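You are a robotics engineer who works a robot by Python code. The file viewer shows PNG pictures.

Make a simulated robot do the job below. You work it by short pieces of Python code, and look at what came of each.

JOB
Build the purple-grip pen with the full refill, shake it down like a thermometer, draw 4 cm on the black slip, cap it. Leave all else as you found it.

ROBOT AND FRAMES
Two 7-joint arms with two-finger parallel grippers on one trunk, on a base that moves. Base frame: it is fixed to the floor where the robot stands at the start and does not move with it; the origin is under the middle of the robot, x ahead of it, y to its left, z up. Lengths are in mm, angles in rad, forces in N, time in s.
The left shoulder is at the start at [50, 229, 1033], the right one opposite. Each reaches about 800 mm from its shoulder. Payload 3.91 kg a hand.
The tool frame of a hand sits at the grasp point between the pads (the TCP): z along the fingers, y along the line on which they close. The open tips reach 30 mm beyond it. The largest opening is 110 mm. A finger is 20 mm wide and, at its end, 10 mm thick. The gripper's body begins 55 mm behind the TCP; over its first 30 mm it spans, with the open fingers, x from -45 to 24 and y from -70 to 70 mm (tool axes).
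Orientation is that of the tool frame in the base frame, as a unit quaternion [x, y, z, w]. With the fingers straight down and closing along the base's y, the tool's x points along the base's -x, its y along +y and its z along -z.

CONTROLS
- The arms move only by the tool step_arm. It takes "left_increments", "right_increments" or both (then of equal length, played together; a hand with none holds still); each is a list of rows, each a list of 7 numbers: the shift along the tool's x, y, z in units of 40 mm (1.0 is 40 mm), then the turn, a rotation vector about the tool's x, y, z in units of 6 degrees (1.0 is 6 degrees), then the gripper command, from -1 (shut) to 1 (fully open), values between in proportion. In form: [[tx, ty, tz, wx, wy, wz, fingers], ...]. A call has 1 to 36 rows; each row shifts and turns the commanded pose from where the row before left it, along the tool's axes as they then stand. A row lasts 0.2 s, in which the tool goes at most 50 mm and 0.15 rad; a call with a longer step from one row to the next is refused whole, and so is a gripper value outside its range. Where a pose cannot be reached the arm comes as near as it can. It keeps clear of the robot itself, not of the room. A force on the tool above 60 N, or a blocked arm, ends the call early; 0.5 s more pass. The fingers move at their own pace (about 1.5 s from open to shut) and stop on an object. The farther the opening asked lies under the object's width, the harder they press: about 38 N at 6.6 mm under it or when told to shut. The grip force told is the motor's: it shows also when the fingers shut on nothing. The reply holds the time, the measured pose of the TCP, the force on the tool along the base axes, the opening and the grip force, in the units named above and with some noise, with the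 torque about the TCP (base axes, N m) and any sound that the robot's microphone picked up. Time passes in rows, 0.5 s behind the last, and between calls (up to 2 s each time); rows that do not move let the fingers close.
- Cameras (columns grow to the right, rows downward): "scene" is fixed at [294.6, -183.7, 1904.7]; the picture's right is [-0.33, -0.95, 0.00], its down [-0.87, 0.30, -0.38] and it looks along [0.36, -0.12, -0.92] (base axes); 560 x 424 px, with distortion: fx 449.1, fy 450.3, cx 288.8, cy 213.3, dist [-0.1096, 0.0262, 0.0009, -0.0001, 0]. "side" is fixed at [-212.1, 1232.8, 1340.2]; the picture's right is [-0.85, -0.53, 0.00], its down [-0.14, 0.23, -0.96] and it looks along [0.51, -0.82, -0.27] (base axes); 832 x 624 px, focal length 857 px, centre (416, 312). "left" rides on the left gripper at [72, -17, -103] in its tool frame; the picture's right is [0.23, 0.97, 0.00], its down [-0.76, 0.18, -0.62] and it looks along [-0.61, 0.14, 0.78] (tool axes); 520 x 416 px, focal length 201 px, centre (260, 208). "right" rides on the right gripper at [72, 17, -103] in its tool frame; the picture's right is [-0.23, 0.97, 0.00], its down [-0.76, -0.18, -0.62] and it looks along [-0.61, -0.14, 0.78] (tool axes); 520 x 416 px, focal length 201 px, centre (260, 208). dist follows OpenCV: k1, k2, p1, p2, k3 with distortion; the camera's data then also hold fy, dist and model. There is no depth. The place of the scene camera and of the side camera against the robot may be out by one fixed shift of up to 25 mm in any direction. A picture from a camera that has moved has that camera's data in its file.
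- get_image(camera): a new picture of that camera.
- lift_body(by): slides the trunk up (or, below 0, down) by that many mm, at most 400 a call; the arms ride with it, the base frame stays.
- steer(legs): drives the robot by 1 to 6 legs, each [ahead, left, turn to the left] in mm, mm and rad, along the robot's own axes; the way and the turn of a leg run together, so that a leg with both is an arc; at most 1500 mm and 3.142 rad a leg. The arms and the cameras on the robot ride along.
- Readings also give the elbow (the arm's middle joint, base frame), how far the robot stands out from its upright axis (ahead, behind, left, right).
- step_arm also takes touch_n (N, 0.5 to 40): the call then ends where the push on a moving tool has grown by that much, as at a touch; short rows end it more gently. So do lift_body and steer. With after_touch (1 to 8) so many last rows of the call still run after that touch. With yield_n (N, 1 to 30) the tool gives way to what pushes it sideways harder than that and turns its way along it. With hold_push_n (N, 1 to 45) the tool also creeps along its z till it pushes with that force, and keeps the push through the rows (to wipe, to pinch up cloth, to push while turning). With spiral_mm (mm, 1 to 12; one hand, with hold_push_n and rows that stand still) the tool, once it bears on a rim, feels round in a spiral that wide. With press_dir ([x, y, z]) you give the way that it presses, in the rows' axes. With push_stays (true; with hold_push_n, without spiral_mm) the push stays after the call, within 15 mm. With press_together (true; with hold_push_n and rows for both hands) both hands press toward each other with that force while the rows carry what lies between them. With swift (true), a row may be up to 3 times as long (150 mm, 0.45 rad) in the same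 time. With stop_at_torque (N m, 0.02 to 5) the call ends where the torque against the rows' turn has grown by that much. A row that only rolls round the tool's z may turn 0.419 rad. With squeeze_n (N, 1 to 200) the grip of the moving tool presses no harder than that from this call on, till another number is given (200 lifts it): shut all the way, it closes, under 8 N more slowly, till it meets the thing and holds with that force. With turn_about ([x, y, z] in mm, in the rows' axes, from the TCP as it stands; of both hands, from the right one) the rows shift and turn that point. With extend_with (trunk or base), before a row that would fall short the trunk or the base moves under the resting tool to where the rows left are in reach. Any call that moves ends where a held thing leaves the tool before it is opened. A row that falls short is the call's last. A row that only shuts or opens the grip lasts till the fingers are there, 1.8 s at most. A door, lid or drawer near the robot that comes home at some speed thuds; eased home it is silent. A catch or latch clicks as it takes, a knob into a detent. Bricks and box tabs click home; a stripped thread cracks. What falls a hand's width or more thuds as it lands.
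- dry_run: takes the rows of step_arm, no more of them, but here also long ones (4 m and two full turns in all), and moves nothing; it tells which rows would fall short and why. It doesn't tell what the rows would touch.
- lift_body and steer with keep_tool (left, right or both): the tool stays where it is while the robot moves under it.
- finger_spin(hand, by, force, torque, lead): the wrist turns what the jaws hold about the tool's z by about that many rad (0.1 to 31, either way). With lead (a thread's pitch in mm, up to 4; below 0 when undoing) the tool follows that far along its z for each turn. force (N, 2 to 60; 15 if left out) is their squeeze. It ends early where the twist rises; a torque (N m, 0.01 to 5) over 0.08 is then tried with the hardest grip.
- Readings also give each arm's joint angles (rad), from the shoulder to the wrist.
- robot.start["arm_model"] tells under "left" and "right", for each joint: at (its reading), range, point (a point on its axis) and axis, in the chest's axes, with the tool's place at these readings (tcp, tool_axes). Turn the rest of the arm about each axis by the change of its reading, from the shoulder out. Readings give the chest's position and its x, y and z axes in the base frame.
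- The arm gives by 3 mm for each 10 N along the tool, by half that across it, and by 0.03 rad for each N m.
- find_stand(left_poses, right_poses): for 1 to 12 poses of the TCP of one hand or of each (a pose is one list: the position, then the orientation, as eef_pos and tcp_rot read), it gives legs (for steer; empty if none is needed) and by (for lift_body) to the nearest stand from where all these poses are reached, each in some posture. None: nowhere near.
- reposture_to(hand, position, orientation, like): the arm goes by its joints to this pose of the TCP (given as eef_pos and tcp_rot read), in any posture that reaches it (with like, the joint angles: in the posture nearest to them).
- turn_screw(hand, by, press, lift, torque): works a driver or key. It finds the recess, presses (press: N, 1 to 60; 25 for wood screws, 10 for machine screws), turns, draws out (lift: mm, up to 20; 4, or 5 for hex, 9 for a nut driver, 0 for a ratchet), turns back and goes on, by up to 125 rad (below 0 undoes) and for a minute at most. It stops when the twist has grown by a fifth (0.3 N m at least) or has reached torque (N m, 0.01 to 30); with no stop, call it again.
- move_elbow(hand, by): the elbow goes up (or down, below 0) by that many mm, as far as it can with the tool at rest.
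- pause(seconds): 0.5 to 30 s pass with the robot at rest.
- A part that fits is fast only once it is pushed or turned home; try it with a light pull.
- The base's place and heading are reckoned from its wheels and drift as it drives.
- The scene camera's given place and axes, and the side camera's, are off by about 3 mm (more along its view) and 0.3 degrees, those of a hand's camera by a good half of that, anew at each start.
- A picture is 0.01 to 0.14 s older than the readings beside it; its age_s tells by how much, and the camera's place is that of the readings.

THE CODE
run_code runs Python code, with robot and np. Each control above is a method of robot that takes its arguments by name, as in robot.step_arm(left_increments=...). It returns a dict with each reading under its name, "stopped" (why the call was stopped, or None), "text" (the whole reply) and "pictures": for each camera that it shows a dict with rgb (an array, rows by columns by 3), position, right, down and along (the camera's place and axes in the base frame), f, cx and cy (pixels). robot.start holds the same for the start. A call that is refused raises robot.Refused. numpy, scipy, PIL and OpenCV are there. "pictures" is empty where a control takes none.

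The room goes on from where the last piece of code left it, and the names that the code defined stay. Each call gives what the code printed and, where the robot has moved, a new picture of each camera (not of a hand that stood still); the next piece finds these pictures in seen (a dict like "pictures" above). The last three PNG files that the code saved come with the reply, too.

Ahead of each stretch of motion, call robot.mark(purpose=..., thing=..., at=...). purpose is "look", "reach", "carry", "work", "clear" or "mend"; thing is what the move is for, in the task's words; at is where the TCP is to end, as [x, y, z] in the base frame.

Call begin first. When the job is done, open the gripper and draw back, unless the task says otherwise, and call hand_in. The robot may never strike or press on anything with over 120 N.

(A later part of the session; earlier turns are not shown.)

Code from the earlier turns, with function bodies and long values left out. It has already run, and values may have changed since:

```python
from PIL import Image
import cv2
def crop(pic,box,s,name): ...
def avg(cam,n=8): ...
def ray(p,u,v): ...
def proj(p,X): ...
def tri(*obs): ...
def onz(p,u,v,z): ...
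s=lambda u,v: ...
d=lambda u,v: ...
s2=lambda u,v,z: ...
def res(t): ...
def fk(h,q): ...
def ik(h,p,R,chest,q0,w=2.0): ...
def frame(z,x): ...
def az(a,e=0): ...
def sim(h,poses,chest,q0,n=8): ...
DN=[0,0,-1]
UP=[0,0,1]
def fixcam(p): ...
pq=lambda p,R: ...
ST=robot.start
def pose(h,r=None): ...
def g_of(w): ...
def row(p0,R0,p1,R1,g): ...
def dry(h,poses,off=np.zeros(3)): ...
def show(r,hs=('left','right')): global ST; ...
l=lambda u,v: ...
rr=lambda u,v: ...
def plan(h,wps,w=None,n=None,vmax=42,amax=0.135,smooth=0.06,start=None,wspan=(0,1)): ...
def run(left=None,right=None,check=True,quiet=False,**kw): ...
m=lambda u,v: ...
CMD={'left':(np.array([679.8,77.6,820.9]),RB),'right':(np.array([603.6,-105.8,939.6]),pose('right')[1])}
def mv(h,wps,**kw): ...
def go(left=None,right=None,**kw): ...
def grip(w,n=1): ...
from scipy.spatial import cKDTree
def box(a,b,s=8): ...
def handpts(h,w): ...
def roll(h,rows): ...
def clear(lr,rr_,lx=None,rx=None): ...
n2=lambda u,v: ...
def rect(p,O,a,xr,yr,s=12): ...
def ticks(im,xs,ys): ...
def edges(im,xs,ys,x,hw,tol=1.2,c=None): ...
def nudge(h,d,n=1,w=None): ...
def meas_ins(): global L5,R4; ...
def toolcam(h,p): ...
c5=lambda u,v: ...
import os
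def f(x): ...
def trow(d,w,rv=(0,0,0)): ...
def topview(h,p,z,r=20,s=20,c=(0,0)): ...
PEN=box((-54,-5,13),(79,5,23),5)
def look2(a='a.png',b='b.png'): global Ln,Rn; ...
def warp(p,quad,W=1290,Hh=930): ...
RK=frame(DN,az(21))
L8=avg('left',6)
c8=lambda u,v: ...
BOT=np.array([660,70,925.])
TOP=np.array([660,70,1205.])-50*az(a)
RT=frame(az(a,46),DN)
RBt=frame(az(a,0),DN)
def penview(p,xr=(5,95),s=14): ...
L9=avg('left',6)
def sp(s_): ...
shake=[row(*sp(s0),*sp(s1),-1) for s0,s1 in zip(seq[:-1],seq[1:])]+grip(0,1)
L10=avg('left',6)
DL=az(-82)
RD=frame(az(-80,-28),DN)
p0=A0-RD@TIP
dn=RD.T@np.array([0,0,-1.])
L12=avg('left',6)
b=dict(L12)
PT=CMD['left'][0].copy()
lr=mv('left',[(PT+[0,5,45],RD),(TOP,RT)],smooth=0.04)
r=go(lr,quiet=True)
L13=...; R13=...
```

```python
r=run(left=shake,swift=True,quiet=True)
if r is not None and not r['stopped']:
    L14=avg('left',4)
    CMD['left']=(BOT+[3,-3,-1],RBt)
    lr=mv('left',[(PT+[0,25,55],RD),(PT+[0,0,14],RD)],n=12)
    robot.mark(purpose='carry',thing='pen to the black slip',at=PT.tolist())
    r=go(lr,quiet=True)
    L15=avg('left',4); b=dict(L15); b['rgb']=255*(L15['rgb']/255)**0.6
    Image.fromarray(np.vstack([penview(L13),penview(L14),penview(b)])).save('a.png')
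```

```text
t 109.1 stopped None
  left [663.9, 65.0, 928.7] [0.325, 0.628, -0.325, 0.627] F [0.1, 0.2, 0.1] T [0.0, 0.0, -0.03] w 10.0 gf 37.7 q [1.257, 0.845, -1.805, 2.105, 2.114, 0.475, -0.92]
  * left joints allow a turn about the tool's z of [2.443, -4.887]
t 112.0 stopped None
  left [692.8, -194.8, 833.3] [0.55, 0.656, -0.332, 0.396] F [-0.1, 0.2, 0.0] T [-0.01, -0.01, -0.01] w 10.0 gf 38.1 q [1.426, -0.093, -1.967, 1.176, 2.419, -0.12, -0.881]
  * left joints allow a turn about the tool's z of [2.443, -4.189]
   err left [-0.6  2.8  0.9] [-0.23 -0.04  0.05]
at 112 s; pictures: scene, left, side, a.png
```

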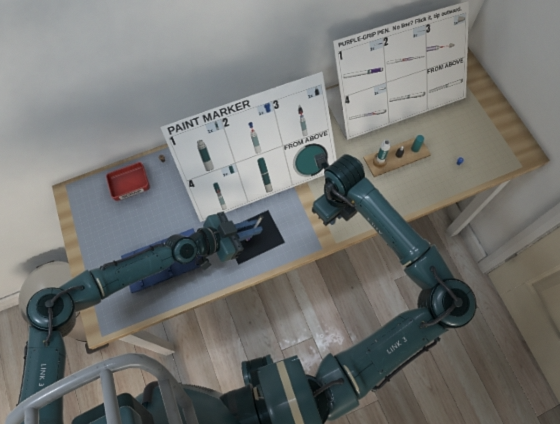

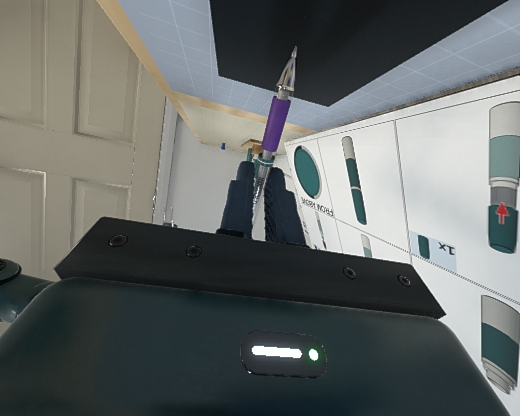

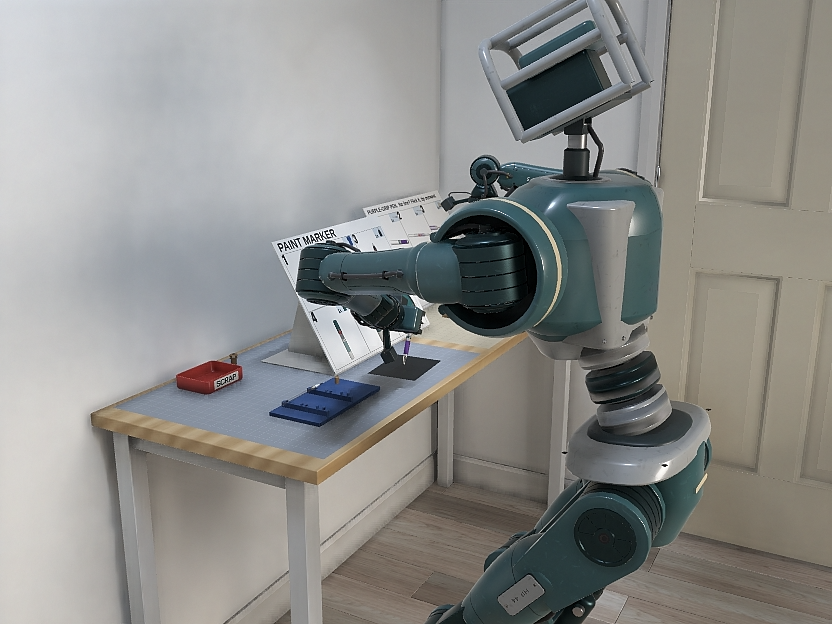

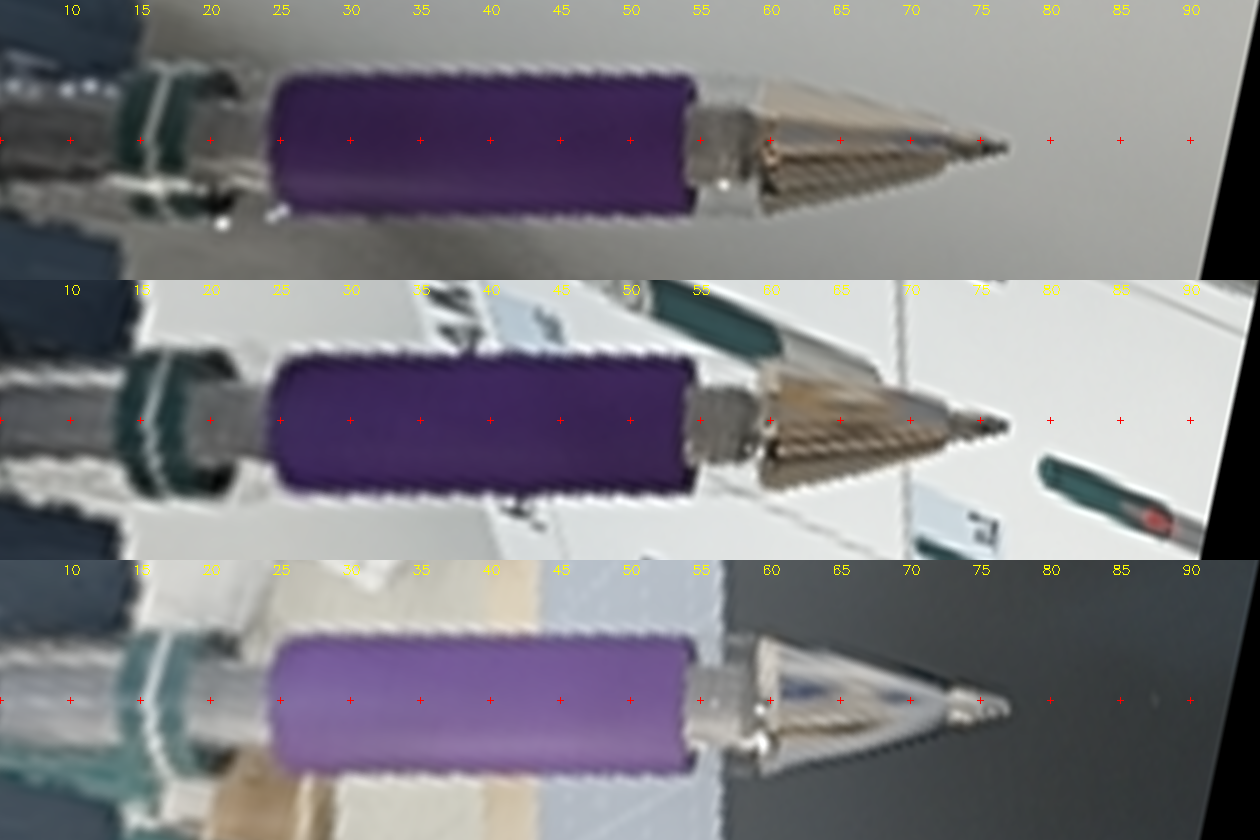

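```python
robot.mark(purpose='work',thing='pen, drawing 4 cm on the black slip',at=(PT+42*DL).tolist())
r=run(left=[trow(RD.T@[0.2,-0.8,-4],0)]*3+[trow(dn*0.7,0)]*10,touch_n=1.5,quiet=True)
PS=pose('left')[0]
if r['stopped']:
    r=run(left=[trow((0,0,0),0)]*2+[trow(RD.T@DL*42/16,0)]*16,hold_push_n=2,press_dir=dn.tolist(),quiet=True)
    print(pose('left')[0]-PS)
def slipview(p,z=741.5,s=7):
    O=np.array([703,-199,z]); ex=DL; ey=np.cross(DL,UP)
    xs=np.arange(-80*s,80*s)/s; ys=np.arange(-60*s,60*s)/s; X,Y=np.meshgrid(xs,ys)
    uv=proj(p,O+X.reshape(-1,1)*ex+Y.reshape(-1,1)*ey)-.5
    im=np.clip(cv2.remap(p['rgb'].astype(np.float32),uv[:,0].reshape(X.shape).astype(np.float32),uv[:,1].reshape(X.shape).astype(np.float32),cv2.INTER_CUBIC),0,255)
    return ticks(im,xs,ys)
R16=avg('right',6); L16=avg('left',6)
Image.fromarray(slipview(R16)).save('a.png'); crop(L16,(240,0,360,110),8,'b.png')
```

```text
t 114.5 stopped stopped in row 10 (left hand): the force on the tool changed by as much as was asked; the commanded pose now lies on the row's line, as far along as the tool got
  left [692.7, -197.3, 817.6] [0.55, 0.656, -0.333, 0.395] F [0.2, -0.3, 0.3] T [0.03, 0.0, -0.01] w 10.0 gf 38.1 q [1.372, -0.101, -1.943, 1.134, 2.391, -0.136, -0.908]
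  * left joints allow a turn about the tool's z of [2.443, -4.189]
  * stopped in row 10 (left hand) the force on the tool changed by as much as was asked; the commanded pose now lies on the row's line, as far along as the tool got
t 118.4 stopped None
  left [698.3, -238.4, 816.9] [0.55, 0.658, -0.331, 0.394] F [0.1, 0.2, 2.6] T [0.04, 0.01, -0.01] w 10.0 gf 38.3 q [1.311, -0.246, -1.885, 0.911, 2.363, -0.225, -0.922]
  * left joints allow a turn about the tool's z of [2.269, -4.189]
[  5.6 -41.1  -0.7]
at 118 s; pictures: scene, left, side, a.png, b.png
```

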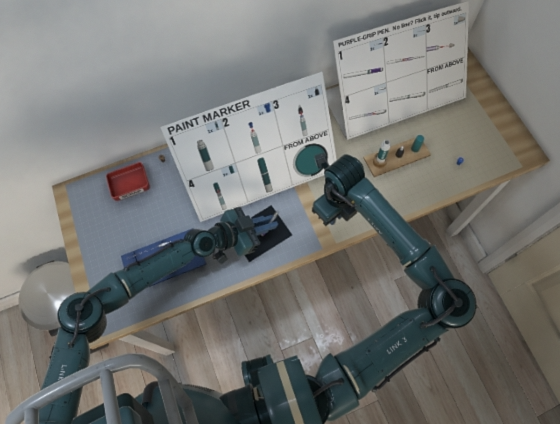

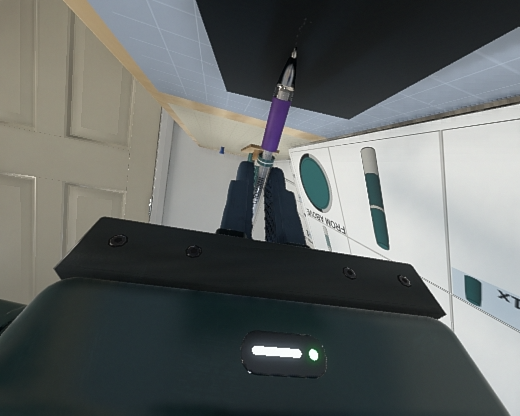

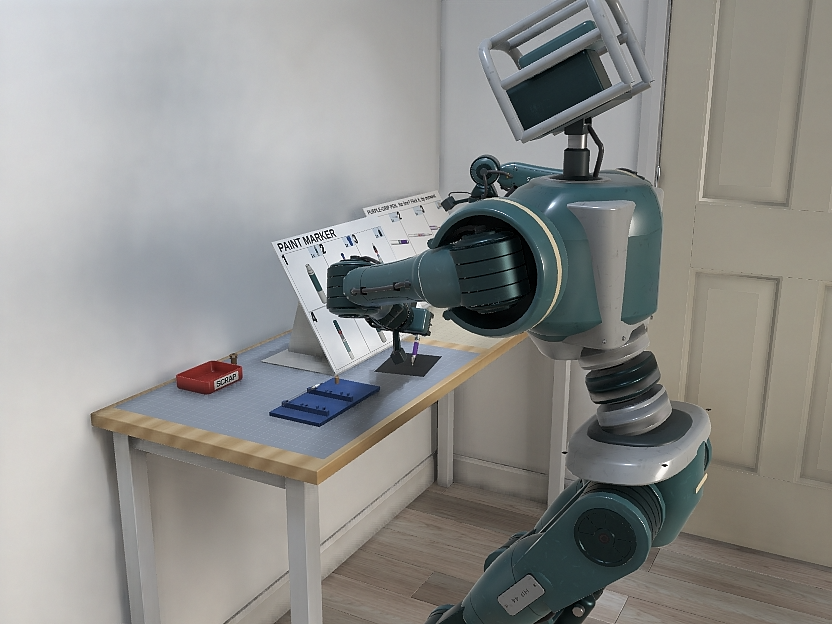

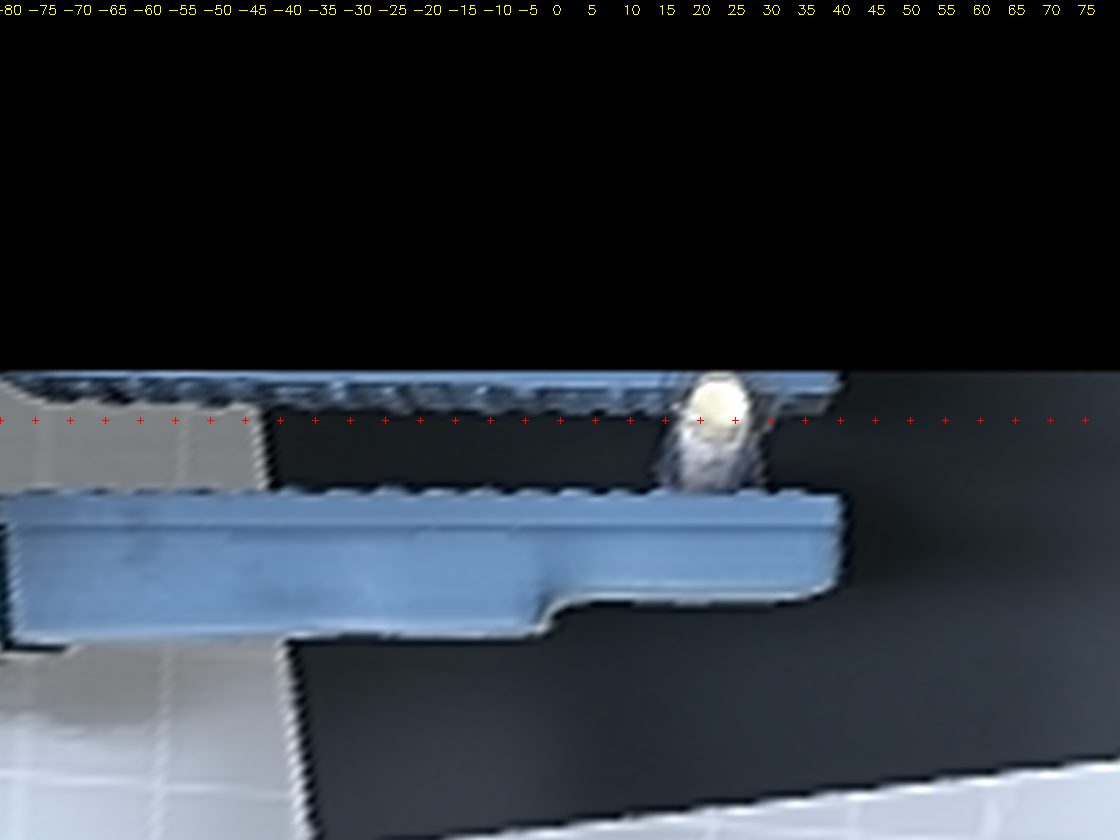

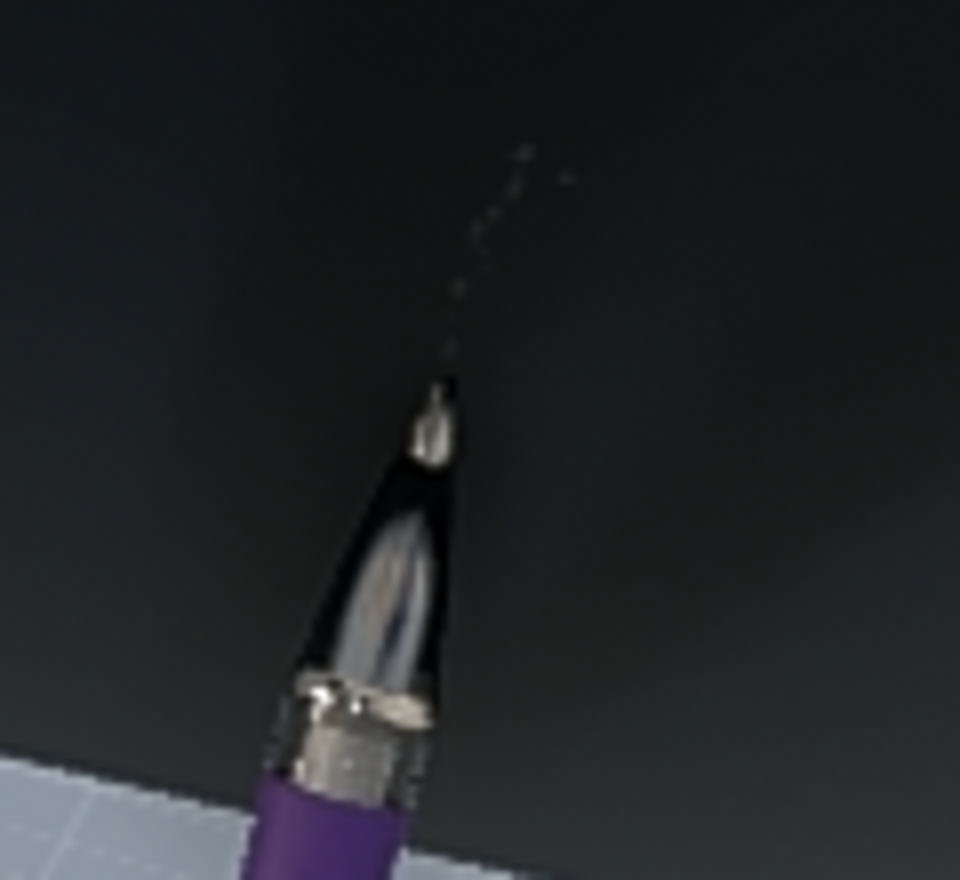

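```python
b=dict(L16); b['rgb']=255*(L16['rgb']/255)**0.6
Image.fromarray(slipview(b)).save('a.png')
O=np.array([703,-199,741.5]); EY=np.cross(DL,UP)
CMD['left']=pose('left'); CMD['right']=(pose('right')[0],RK)
tip=CMD['left'][0]+CMD['left'][1]@[77,0,18.5]; print('tip',tip,(tip-O)@DL,(tip-O)@EY)
RPn=frame(az(88,-52),az(-2)); PIN=O+80*DL+15*EY+[0,0,3.7]
pp=PIN-RPn@[0,0,58.5]; print(pp)
rr_=mv('right',[(pp+[0,-12,45],RPn),(pp+[0,0,10],RPn)],n=9)
CAP=box((-6,-6,0),(9,6,58.5),4)
clear([],rr_,PEN,CAP)
def boardgap(h,rows):
    nb=np.cross(np.array([27.6,-430,0]),np.array([151,8,268.])); nb/=np.linalg.norm(nb); nb*=-np.sign(nb[0])
    print('board',[int(((handpts(h,12)@R.T+p-[787,-77,741])@nb).min()) for p,R,w in roll(h,rows)])
boardgap('right',rr_)
print(robot.dry_run(right_increments=rr_)['text'])
```

```text
tip [ 694.63 -218.83  740.25] 18.47461602865397 11.050028504842203
[ 698.02 -316.3   791.3 ]
gap [123. 105.  82.  63.  43.  29.  24.  20.  22.]
zmin [[736. 736. 736. 736. 736. 736. 736. 736. 736.]
 [888. 873. 855. 837. 820. 803. 784. 761. 752.]]
board [206, 189, 167, 144, 122, 100, 78, 63, 58]
every row is in reach
at 118 s; pictures: scene, side, a.png
```

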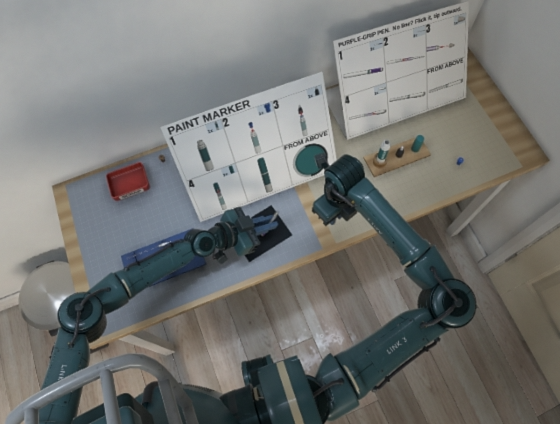

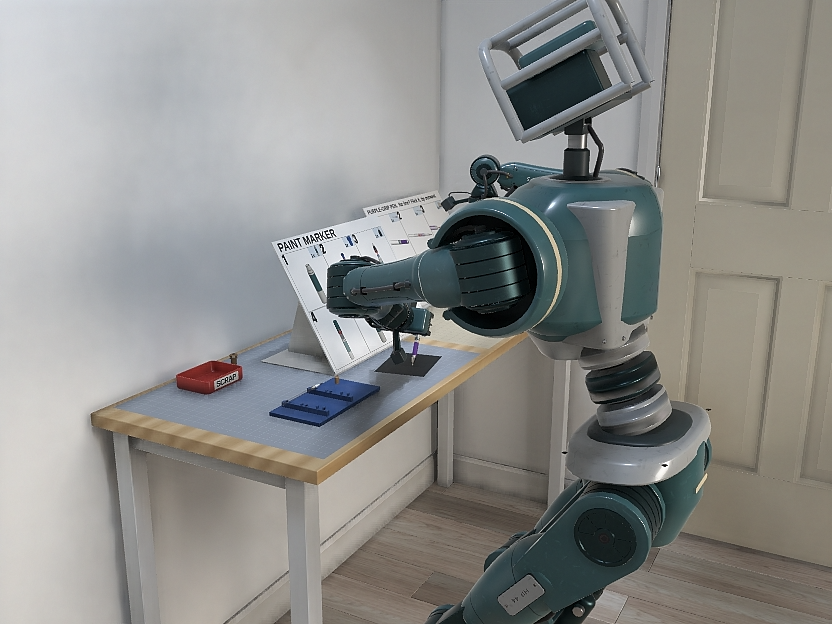

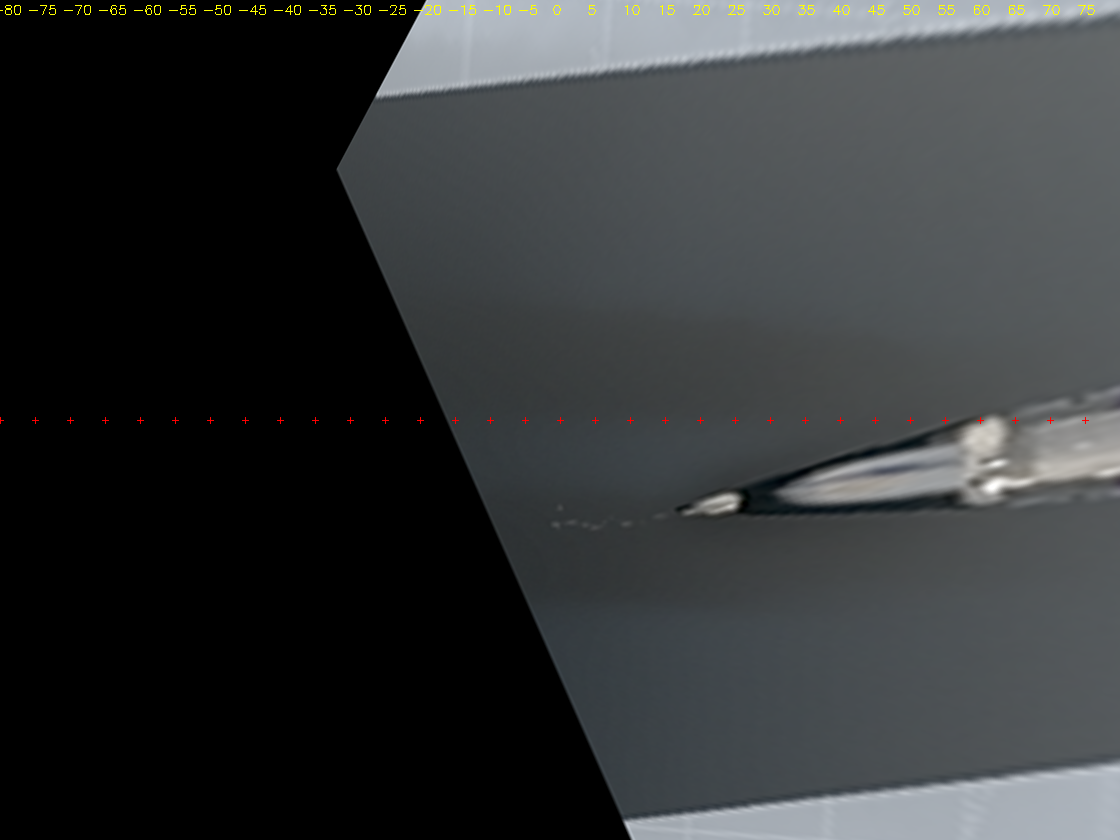

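```python
PIN=O+81*DL+6*EY+[0,0,3.7]; pp=PIN-RPn@[0,0,58.5]
rr_=mv('right',[(pp+[0,-15,45],RPn),(pp+[0,0,10],RPn)],n=9)
clear([],rr_,PEN,CAP); boardgap('right',rr_)
robot.mark(purpose='reach',thing='black slip, to hold it down',at=pp.tolist())
r=go(right=rr_)
dr=RPn.T@np.array([0,0,-1.])
if not r['stopped']:
    r=run(right=[trow(dr*2.5,0)]*2+[trow(dr*1,0)]*11,touch_n=2.5)
R17=avg('right',6); L17=avg('left',4)
crop(R17,(130,90,330,220),6,'a.png')
```

```text
gap [123. 104.  81.  61.  41.  30.  28.  22.  23.]
zmin [[736. 736. 736. 736. 736. 736. 736. 736. 736.]
 [887. 873. 854. 837. 819. 803. 784. 760. 752.]]
board [206, 188, 164, 140, 117, 93, 70, 55, 51]
t 120.8 stopped None
  left [698.3, -238.5, 816.9] [0.55, 0.658, -0.331, 0.394] F [-0.1, 0.3, 3.2] T [0.09, 0.04, 0.0] w 10.0 gf 38.0 q [1.311, -0.246, -1.885, 0.913, 2.363, -0.223, -0.922]
  right [708.9, -315.7, 802.1] [0.945, -0.015, 0.004, -0.327] F [0.3, -0.1, -0.8] T [0.02, 0.01, -0.03] w 12.0 gf 28.8 q [1.171, 1.087, -1.426, 1.203, -0.974, 1.276, -0.049]
  * right joints allow a turn about the tool's z of [3.142, -2.967]
   err right [1.83 0.34 0.8 ] [0.18 0.12 0.23]
t 123.7 stopped stopped in row 12 (right hand): the force on the tool changed by as much as was asked; the commanded pose now lies on the row's line, as far along as the tool got
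  left [698.1, -238.3, 817.1] [0.55, 0.657, -0.331, 0.395] F [-0.1, 0.2, 1.0] T [0.05, 0.01, 0.03] w 10.0 gf 38.0 q [1.312, -0.244, -1.885, 0.916, 2.361, -0.222, -0.922]
  right [708.5, -315.3, 789.9] [0.945, -0.015, 0.004, -0.328] F [0.7, -0.2, -0.2] T [0.0, 0.0, 0.03] w 12.0 gf 29.1 q [1.145, 1.079, -1.426, 1.19, -0.97, 1.257, -0.07]
  * right joints allow a turn about the tool's z of [3.142, -2.967]
  * stopped in row 12 (right hand) the force on the tool changed by as much as was asked; the commanded pose now lies on the row's line, as far along as the tool got
at 124 s; pictures: scene, right, side, a.png
```

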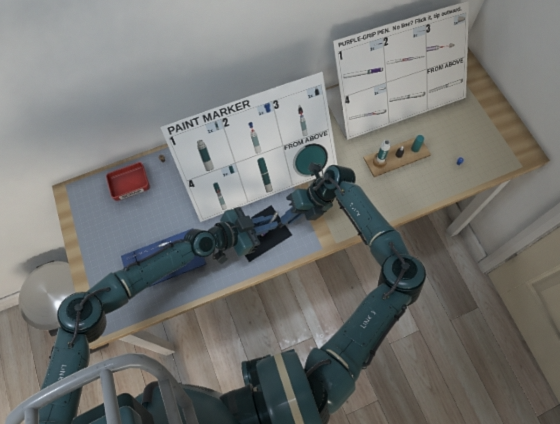

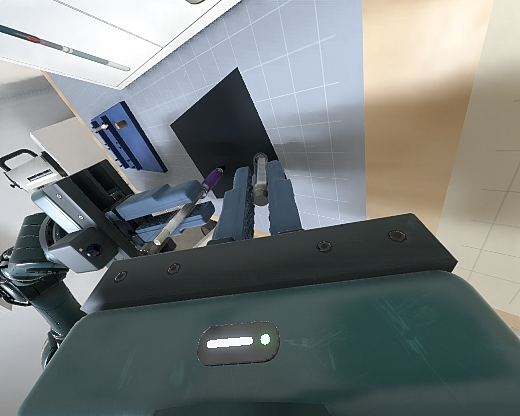

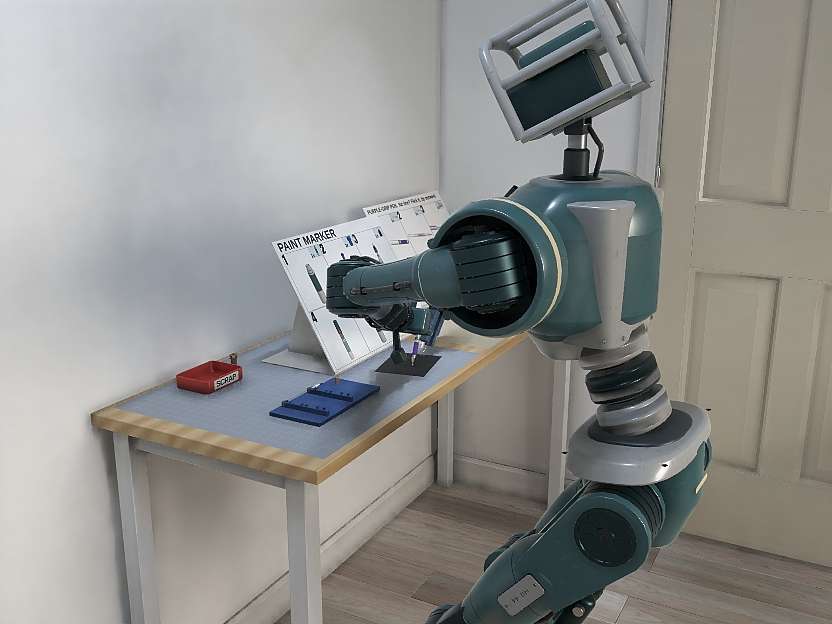

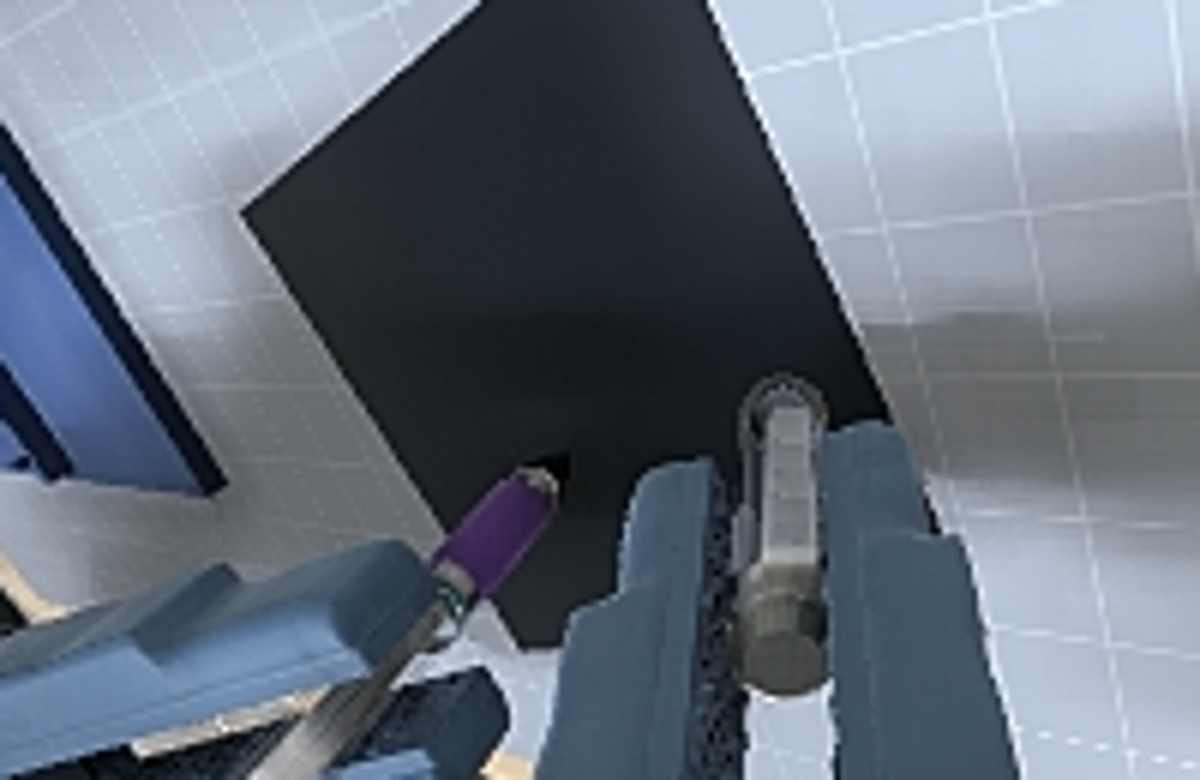

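```python
robot.mark(purpose='work',thing='black slip, held down',at=pp.tolist())
r=run(right=[trow((0,0,0),0)]*4,hold_push_n=8,press_dir=dr.tolist(),push_stays=True)
DB=-DL*np.cos(.1)+EY*np.sin(.1); PS=pose('left')[0]
robot.mark(purpose='work',thing='pen, drawing 4 cm on the black slip',at=(PS+42*DB).tolist())
r=run(left=[trow((0,0,0),0)]*3+[trow(RD.T@DB*2,0)]*21,hold_push_n=4,press_dir=dn.tolist())
print(pose('left')[0]-PS)
R18=avg('right',6); L18=avg('left',6)
crop(R18,(130,90,330,220),6,'a.png'); crop(L18,(230,10,350,130),8,'b.png')
```

```text
t 124.7 stopped None
  left [697.8, -238.2, 817.3] [0.551, 0.656, -0.332, 0.395] F [-0.2, 0.5, -0.1] T [0.03, 0.01, -0.02] w 10.0 gf 38.2 q [1.311, -0.244, -1.883, 0.915, 2.361, -0.222, -0.923]
  right [708.2, -314.7, 789.0] [0.943, -0.015, 0.004, -0.332] F [-2.0, -0.7, 8.8] T [0.21, 0.09, 0.02] w 12.0 gf 29.3 q [1.138, 1.075, -1.422, 1.176, -0.96, 1.262, -0.084]
  * left_mean force [0.2, 0.26, 0.29]
  * right_mean force [-1.15, -0.47, 6.48]
  * right_still pressing with 8
  * right joints allow a turn about the tool's z of [3.142, -2.967]
t 129.8 stopped None
  left [688.9, -198.5, 817.0] [0.55, 0.657, -0.33, 0.397] F [1.6, 0.0, 4.3] T [-0.01, -0.01, 0.01] w 10.0 gf 37.6 q [1.368, -0.103, -1.943, 1.143, 2.332, -0.127, -0.852]
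  right [708.4, -315.3, 788.9] [0.943, -0.015, 0.005, -0.332] F [-1.9, -1.3, 8.4] T [0.19, 0.07, 0.02] w 12.0 gf 29.3 q [1.138, 1.073, -1.421, 1.175, -0.96, 1.26, -0.084]
  * right_still pressing with 8
  * left joints allow a turn about the tool's z of [2.443, -4.189]
[-8.9 39.7 -0.3]
at 130 s; pictures: scene, left, side, a.png, b.png
```

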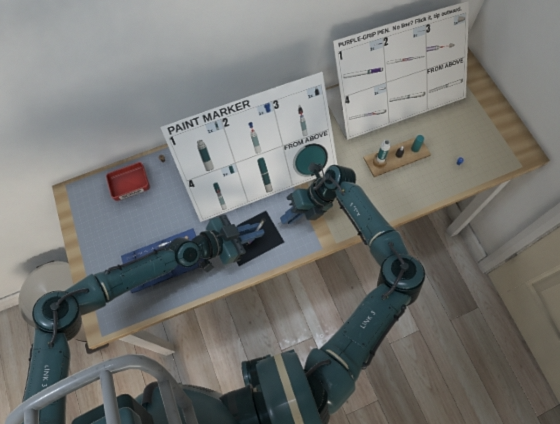

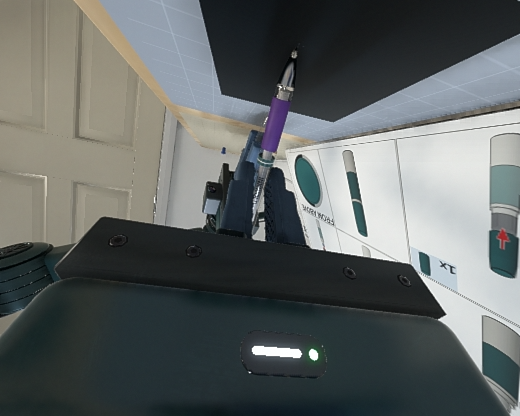

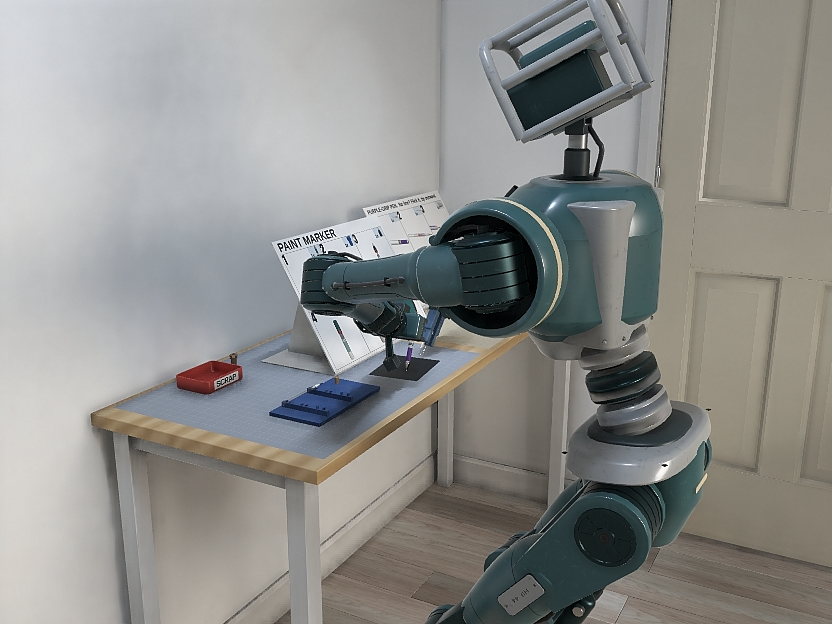

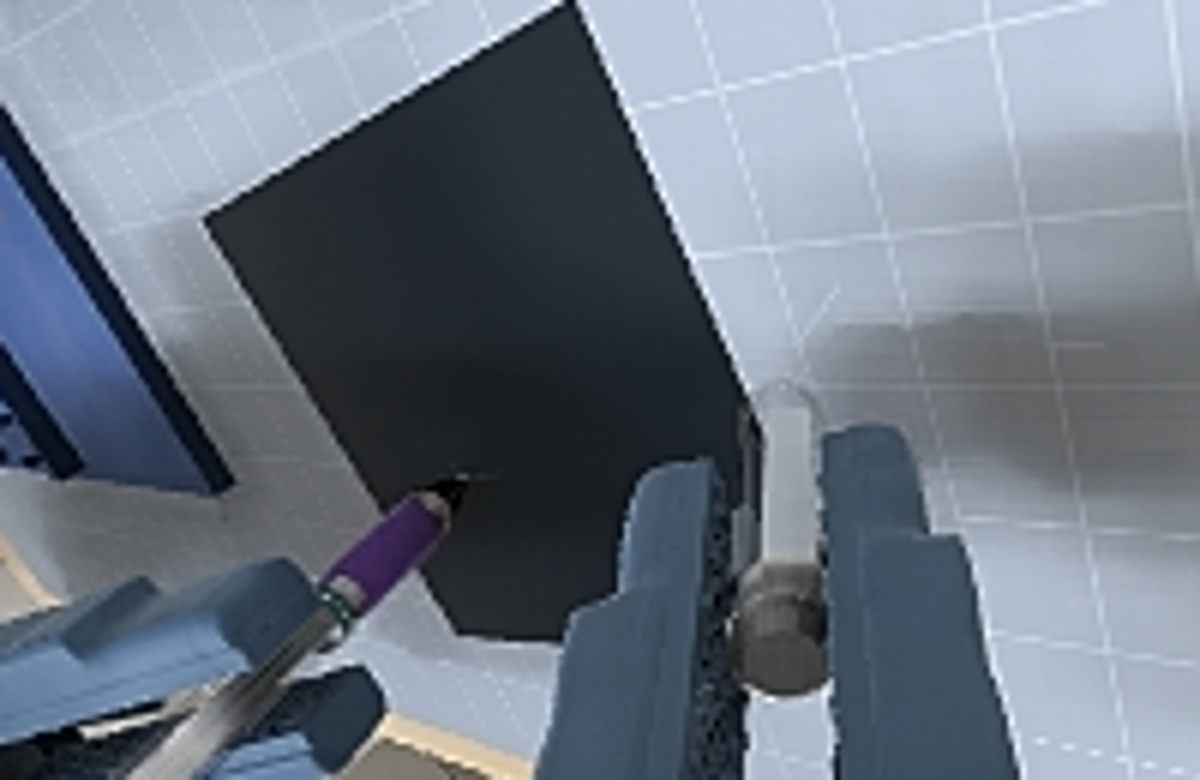

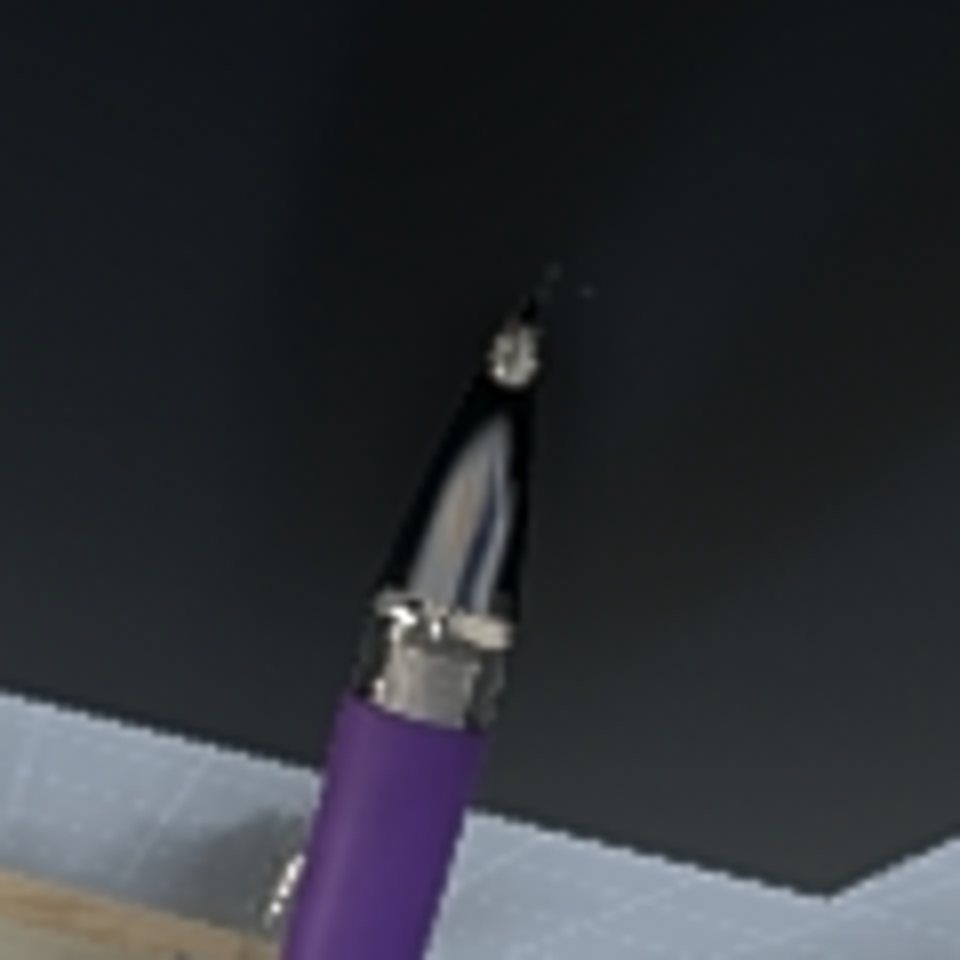

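```python
CMD['left']=pose('left'); CMD['right']=pose('right')
sc=lambda X:np.array([(X-O)@DL,(X-O)@EY])
for uv in [(203,218),(572,-3),(456,634)]:
    X=onz(R18,130+uv[0]/6,90+uv[1]/6,740); print(X,sc(X))
tip=CMD['left'][0]+CMD['left'][1]@[77,0,18.5]; print('tip',tip,sc(tip))
b=dict(R18); b['rgb']=np.clip(R18['rgb']*3,0,255); Image.fromarray(slipview(b,740)).save('a.png')
HL=np.r_[handpts('left',10),box((-56,-5,13),(77,5,23),5)]; HR=handpts('right',14)
nb=np.cross(np.array([27.6,-430,0]),np.array([151,8,268.])); nb/=np.linalg.norm(nb); nb*=-np.sign(nb[0])
out=[]
for la in (-80,-95):
  for le in (-28,):
    RDl=frame(az(la,le),DN)
    Lp=np.concatenate([(HL-[77,0,18.5])@RDl.T+O+al*DL+15*EY for al in(-9,-30,-51)]); T=cKDTree(Lp)
    for psi in range(-180,180,15):
        Rr=frame(DN,az(psi))
        for al,lt in [(57,-42),(57,0),(57,42),(40,-42)]:
            B=(HR-[0,0,30])@Rr.T+O+al*DL+lt*EY
            out.append((round(T.query(B)[0].min()),int(((B-[787,-77,741])@nb).min()),la,psi,al,lt))
for la in(-80,-95): print(sorted([o_ for o_ in out if o_[2]==la],reverse=True)[:10])
```

```text
[ 740.04 -125.5   740.  ] [-67.63 -46.9 ]
[ 764.77 -258.94  740.  ] [ 67.95 -52.83]
[ 636.27 -143.19  740.  ] [-64.55  58.31]
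tip [ 685.64 -179.14  740.28] [-22.08  14.42]
[(2, 27, -80, -165, 57, -42), (2, 19, -80, -30, 57, -42), (1, 102, -80, -180, 57, 42), (1, 100, -80, -165, 57, 42), (1, 97, -80, 165, 57, 42), (1, 92, -80, 90, 57, 42), (1, 92, -80, -30, 57, 42), (1, 92, -80, -150, 57, 42), (1, 91, -80, 60, 57, 42), (1, 91, -80, -90, 57, 42)]
[(2, 31, -95, -180, 40, -42), (2, 9, -95, -15, 57, -42), (1, 102, -95, -180, 57, 42), (1, 100, -95, -165, 57, 42), (1, 97, -95, 165, 57, 42), (1, 93, -95, -45, 57, 42), (1, 92, -95, -30, 57, 42), (1, 92, -95, -150, 57, 42), (1, 91, -95, -90, 57, 42), (1, 90, -95, 75, 57, 42)]
at 130 s; pictures: a.png
```

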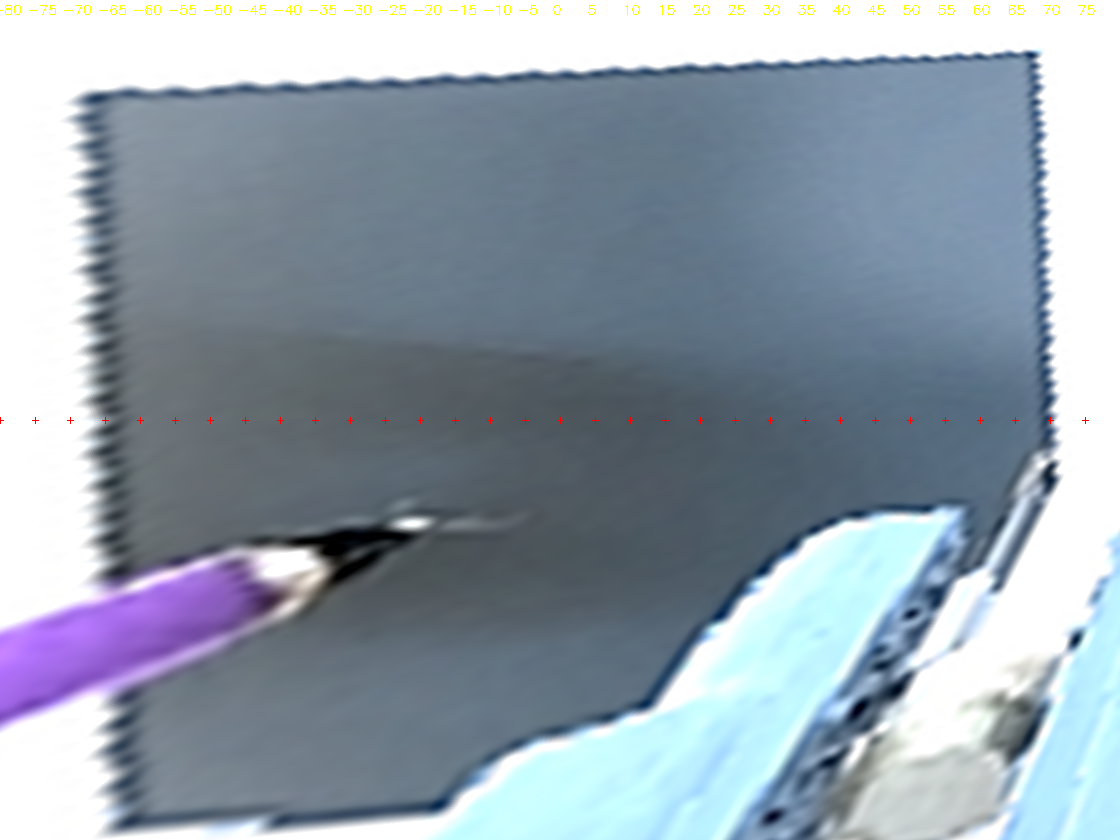

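```python
CMD['left']=(pose('left')[0],RD); CMD['right']=(pose('right')[0]+[0,0,-0.7],RPn)
O[2]=740.2
SD=DL*np.cos(.045)-EY*np.sin(.045)
A1=O-47*DL+16*EY; p1=A1-RD@[77,0,18.5]
lr=mv('left',[(CMD['left'][0]+[0,0,12],RD),(p1+[0,0,12],RD)],n=5)
RV=frame(DN,az(-84)); G=O+88*DL+8*EY
rr_=mv('right',[(CMD['right'][0]+[0,0,15],RPn),(G+[0,0,58.5+9],RV)],n=14,smooth=0.02)
clear(lr,rr_,PEN,CAP); boardgap('right',rr_)
robot.mark(purpose='mend',thing='cap, gripped deeper so the fingertips can hold the slip',at=(G+[0,0,31]).tolist())
r=go(lr,rr_)
L19=avg('left',8); b=dict(L19); b['rgb']=np.clip(L19['rgb']*2.5,0,255); crop(b,(230,0,350,120),8,'b.png')
R19=avg('right',8); b=dict(R19); b['rgb']=np.clip(R19['rgb']*2,0,255); Image.fromarray(slipview(b,740)).save('a.png')
crop(R19,(235,140,290,215),8,'t1.png');crop(R13,(235,140,290,215),8,'t2.png')
Image.fromarray(np.hstack([np.array(Image.open(f't{i}.png')) for i in(1,2)])).save('c.png'); os.remove('t1.png');os.remove('t2.png')
```

```text
gap [55. 51. 51. 49. 44. 38. 36. 35. 35. 34. 32. 29. 26. 24.]
zmin [[740. 748. 748. 748. 748. 748. 748. 748. 748. 748. 748. 748. 748. 748.]
 [747. 752. 751. 750. 749. 748. 748. 747. 747. 747. 748. 748. 749. 749.]]
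board [47, 56, 65, 71, 78, 81, 79, 78, 77, 77, 78, 79, 79, 79]
t 132.9 stopped None
  left [684.0, -172.5, 826.5] [0.551, 0.657, -0.331, 0.394] F [0.0, -0.2, 0.1] T [0.03, 0.01, 0.0] w 10.0 gf 38.1 q [1.431, -0.021, -1.983, 1.278, 2.323, -0.08, -0.801]
  right [707.5, -286.9, 804.1] [0.744, -0.669, 0.001, 0.001] F [0.2, 0.0, -0.4] T [0.01, 0.01, 0.01] w 12.0 gf 29.7 q [1.419, 0.99, -1.665, 1.559, -1.656, 1.351, 2.047]
  * left joints allow a turn about the tool's z of [2.618, -4.189]
  * right joints allow a turn about the tool's z of [0.873, -5.061]
   err left [-0.06  1.7  -2.37] [0.05 0.05 0.  ]
   err right [ 0.17  0.36 -3.6 ] [-0.16 -0.01  0.08]
at 133 s; pictures: scene, right, left, side, b.png, a.png, c.png
```

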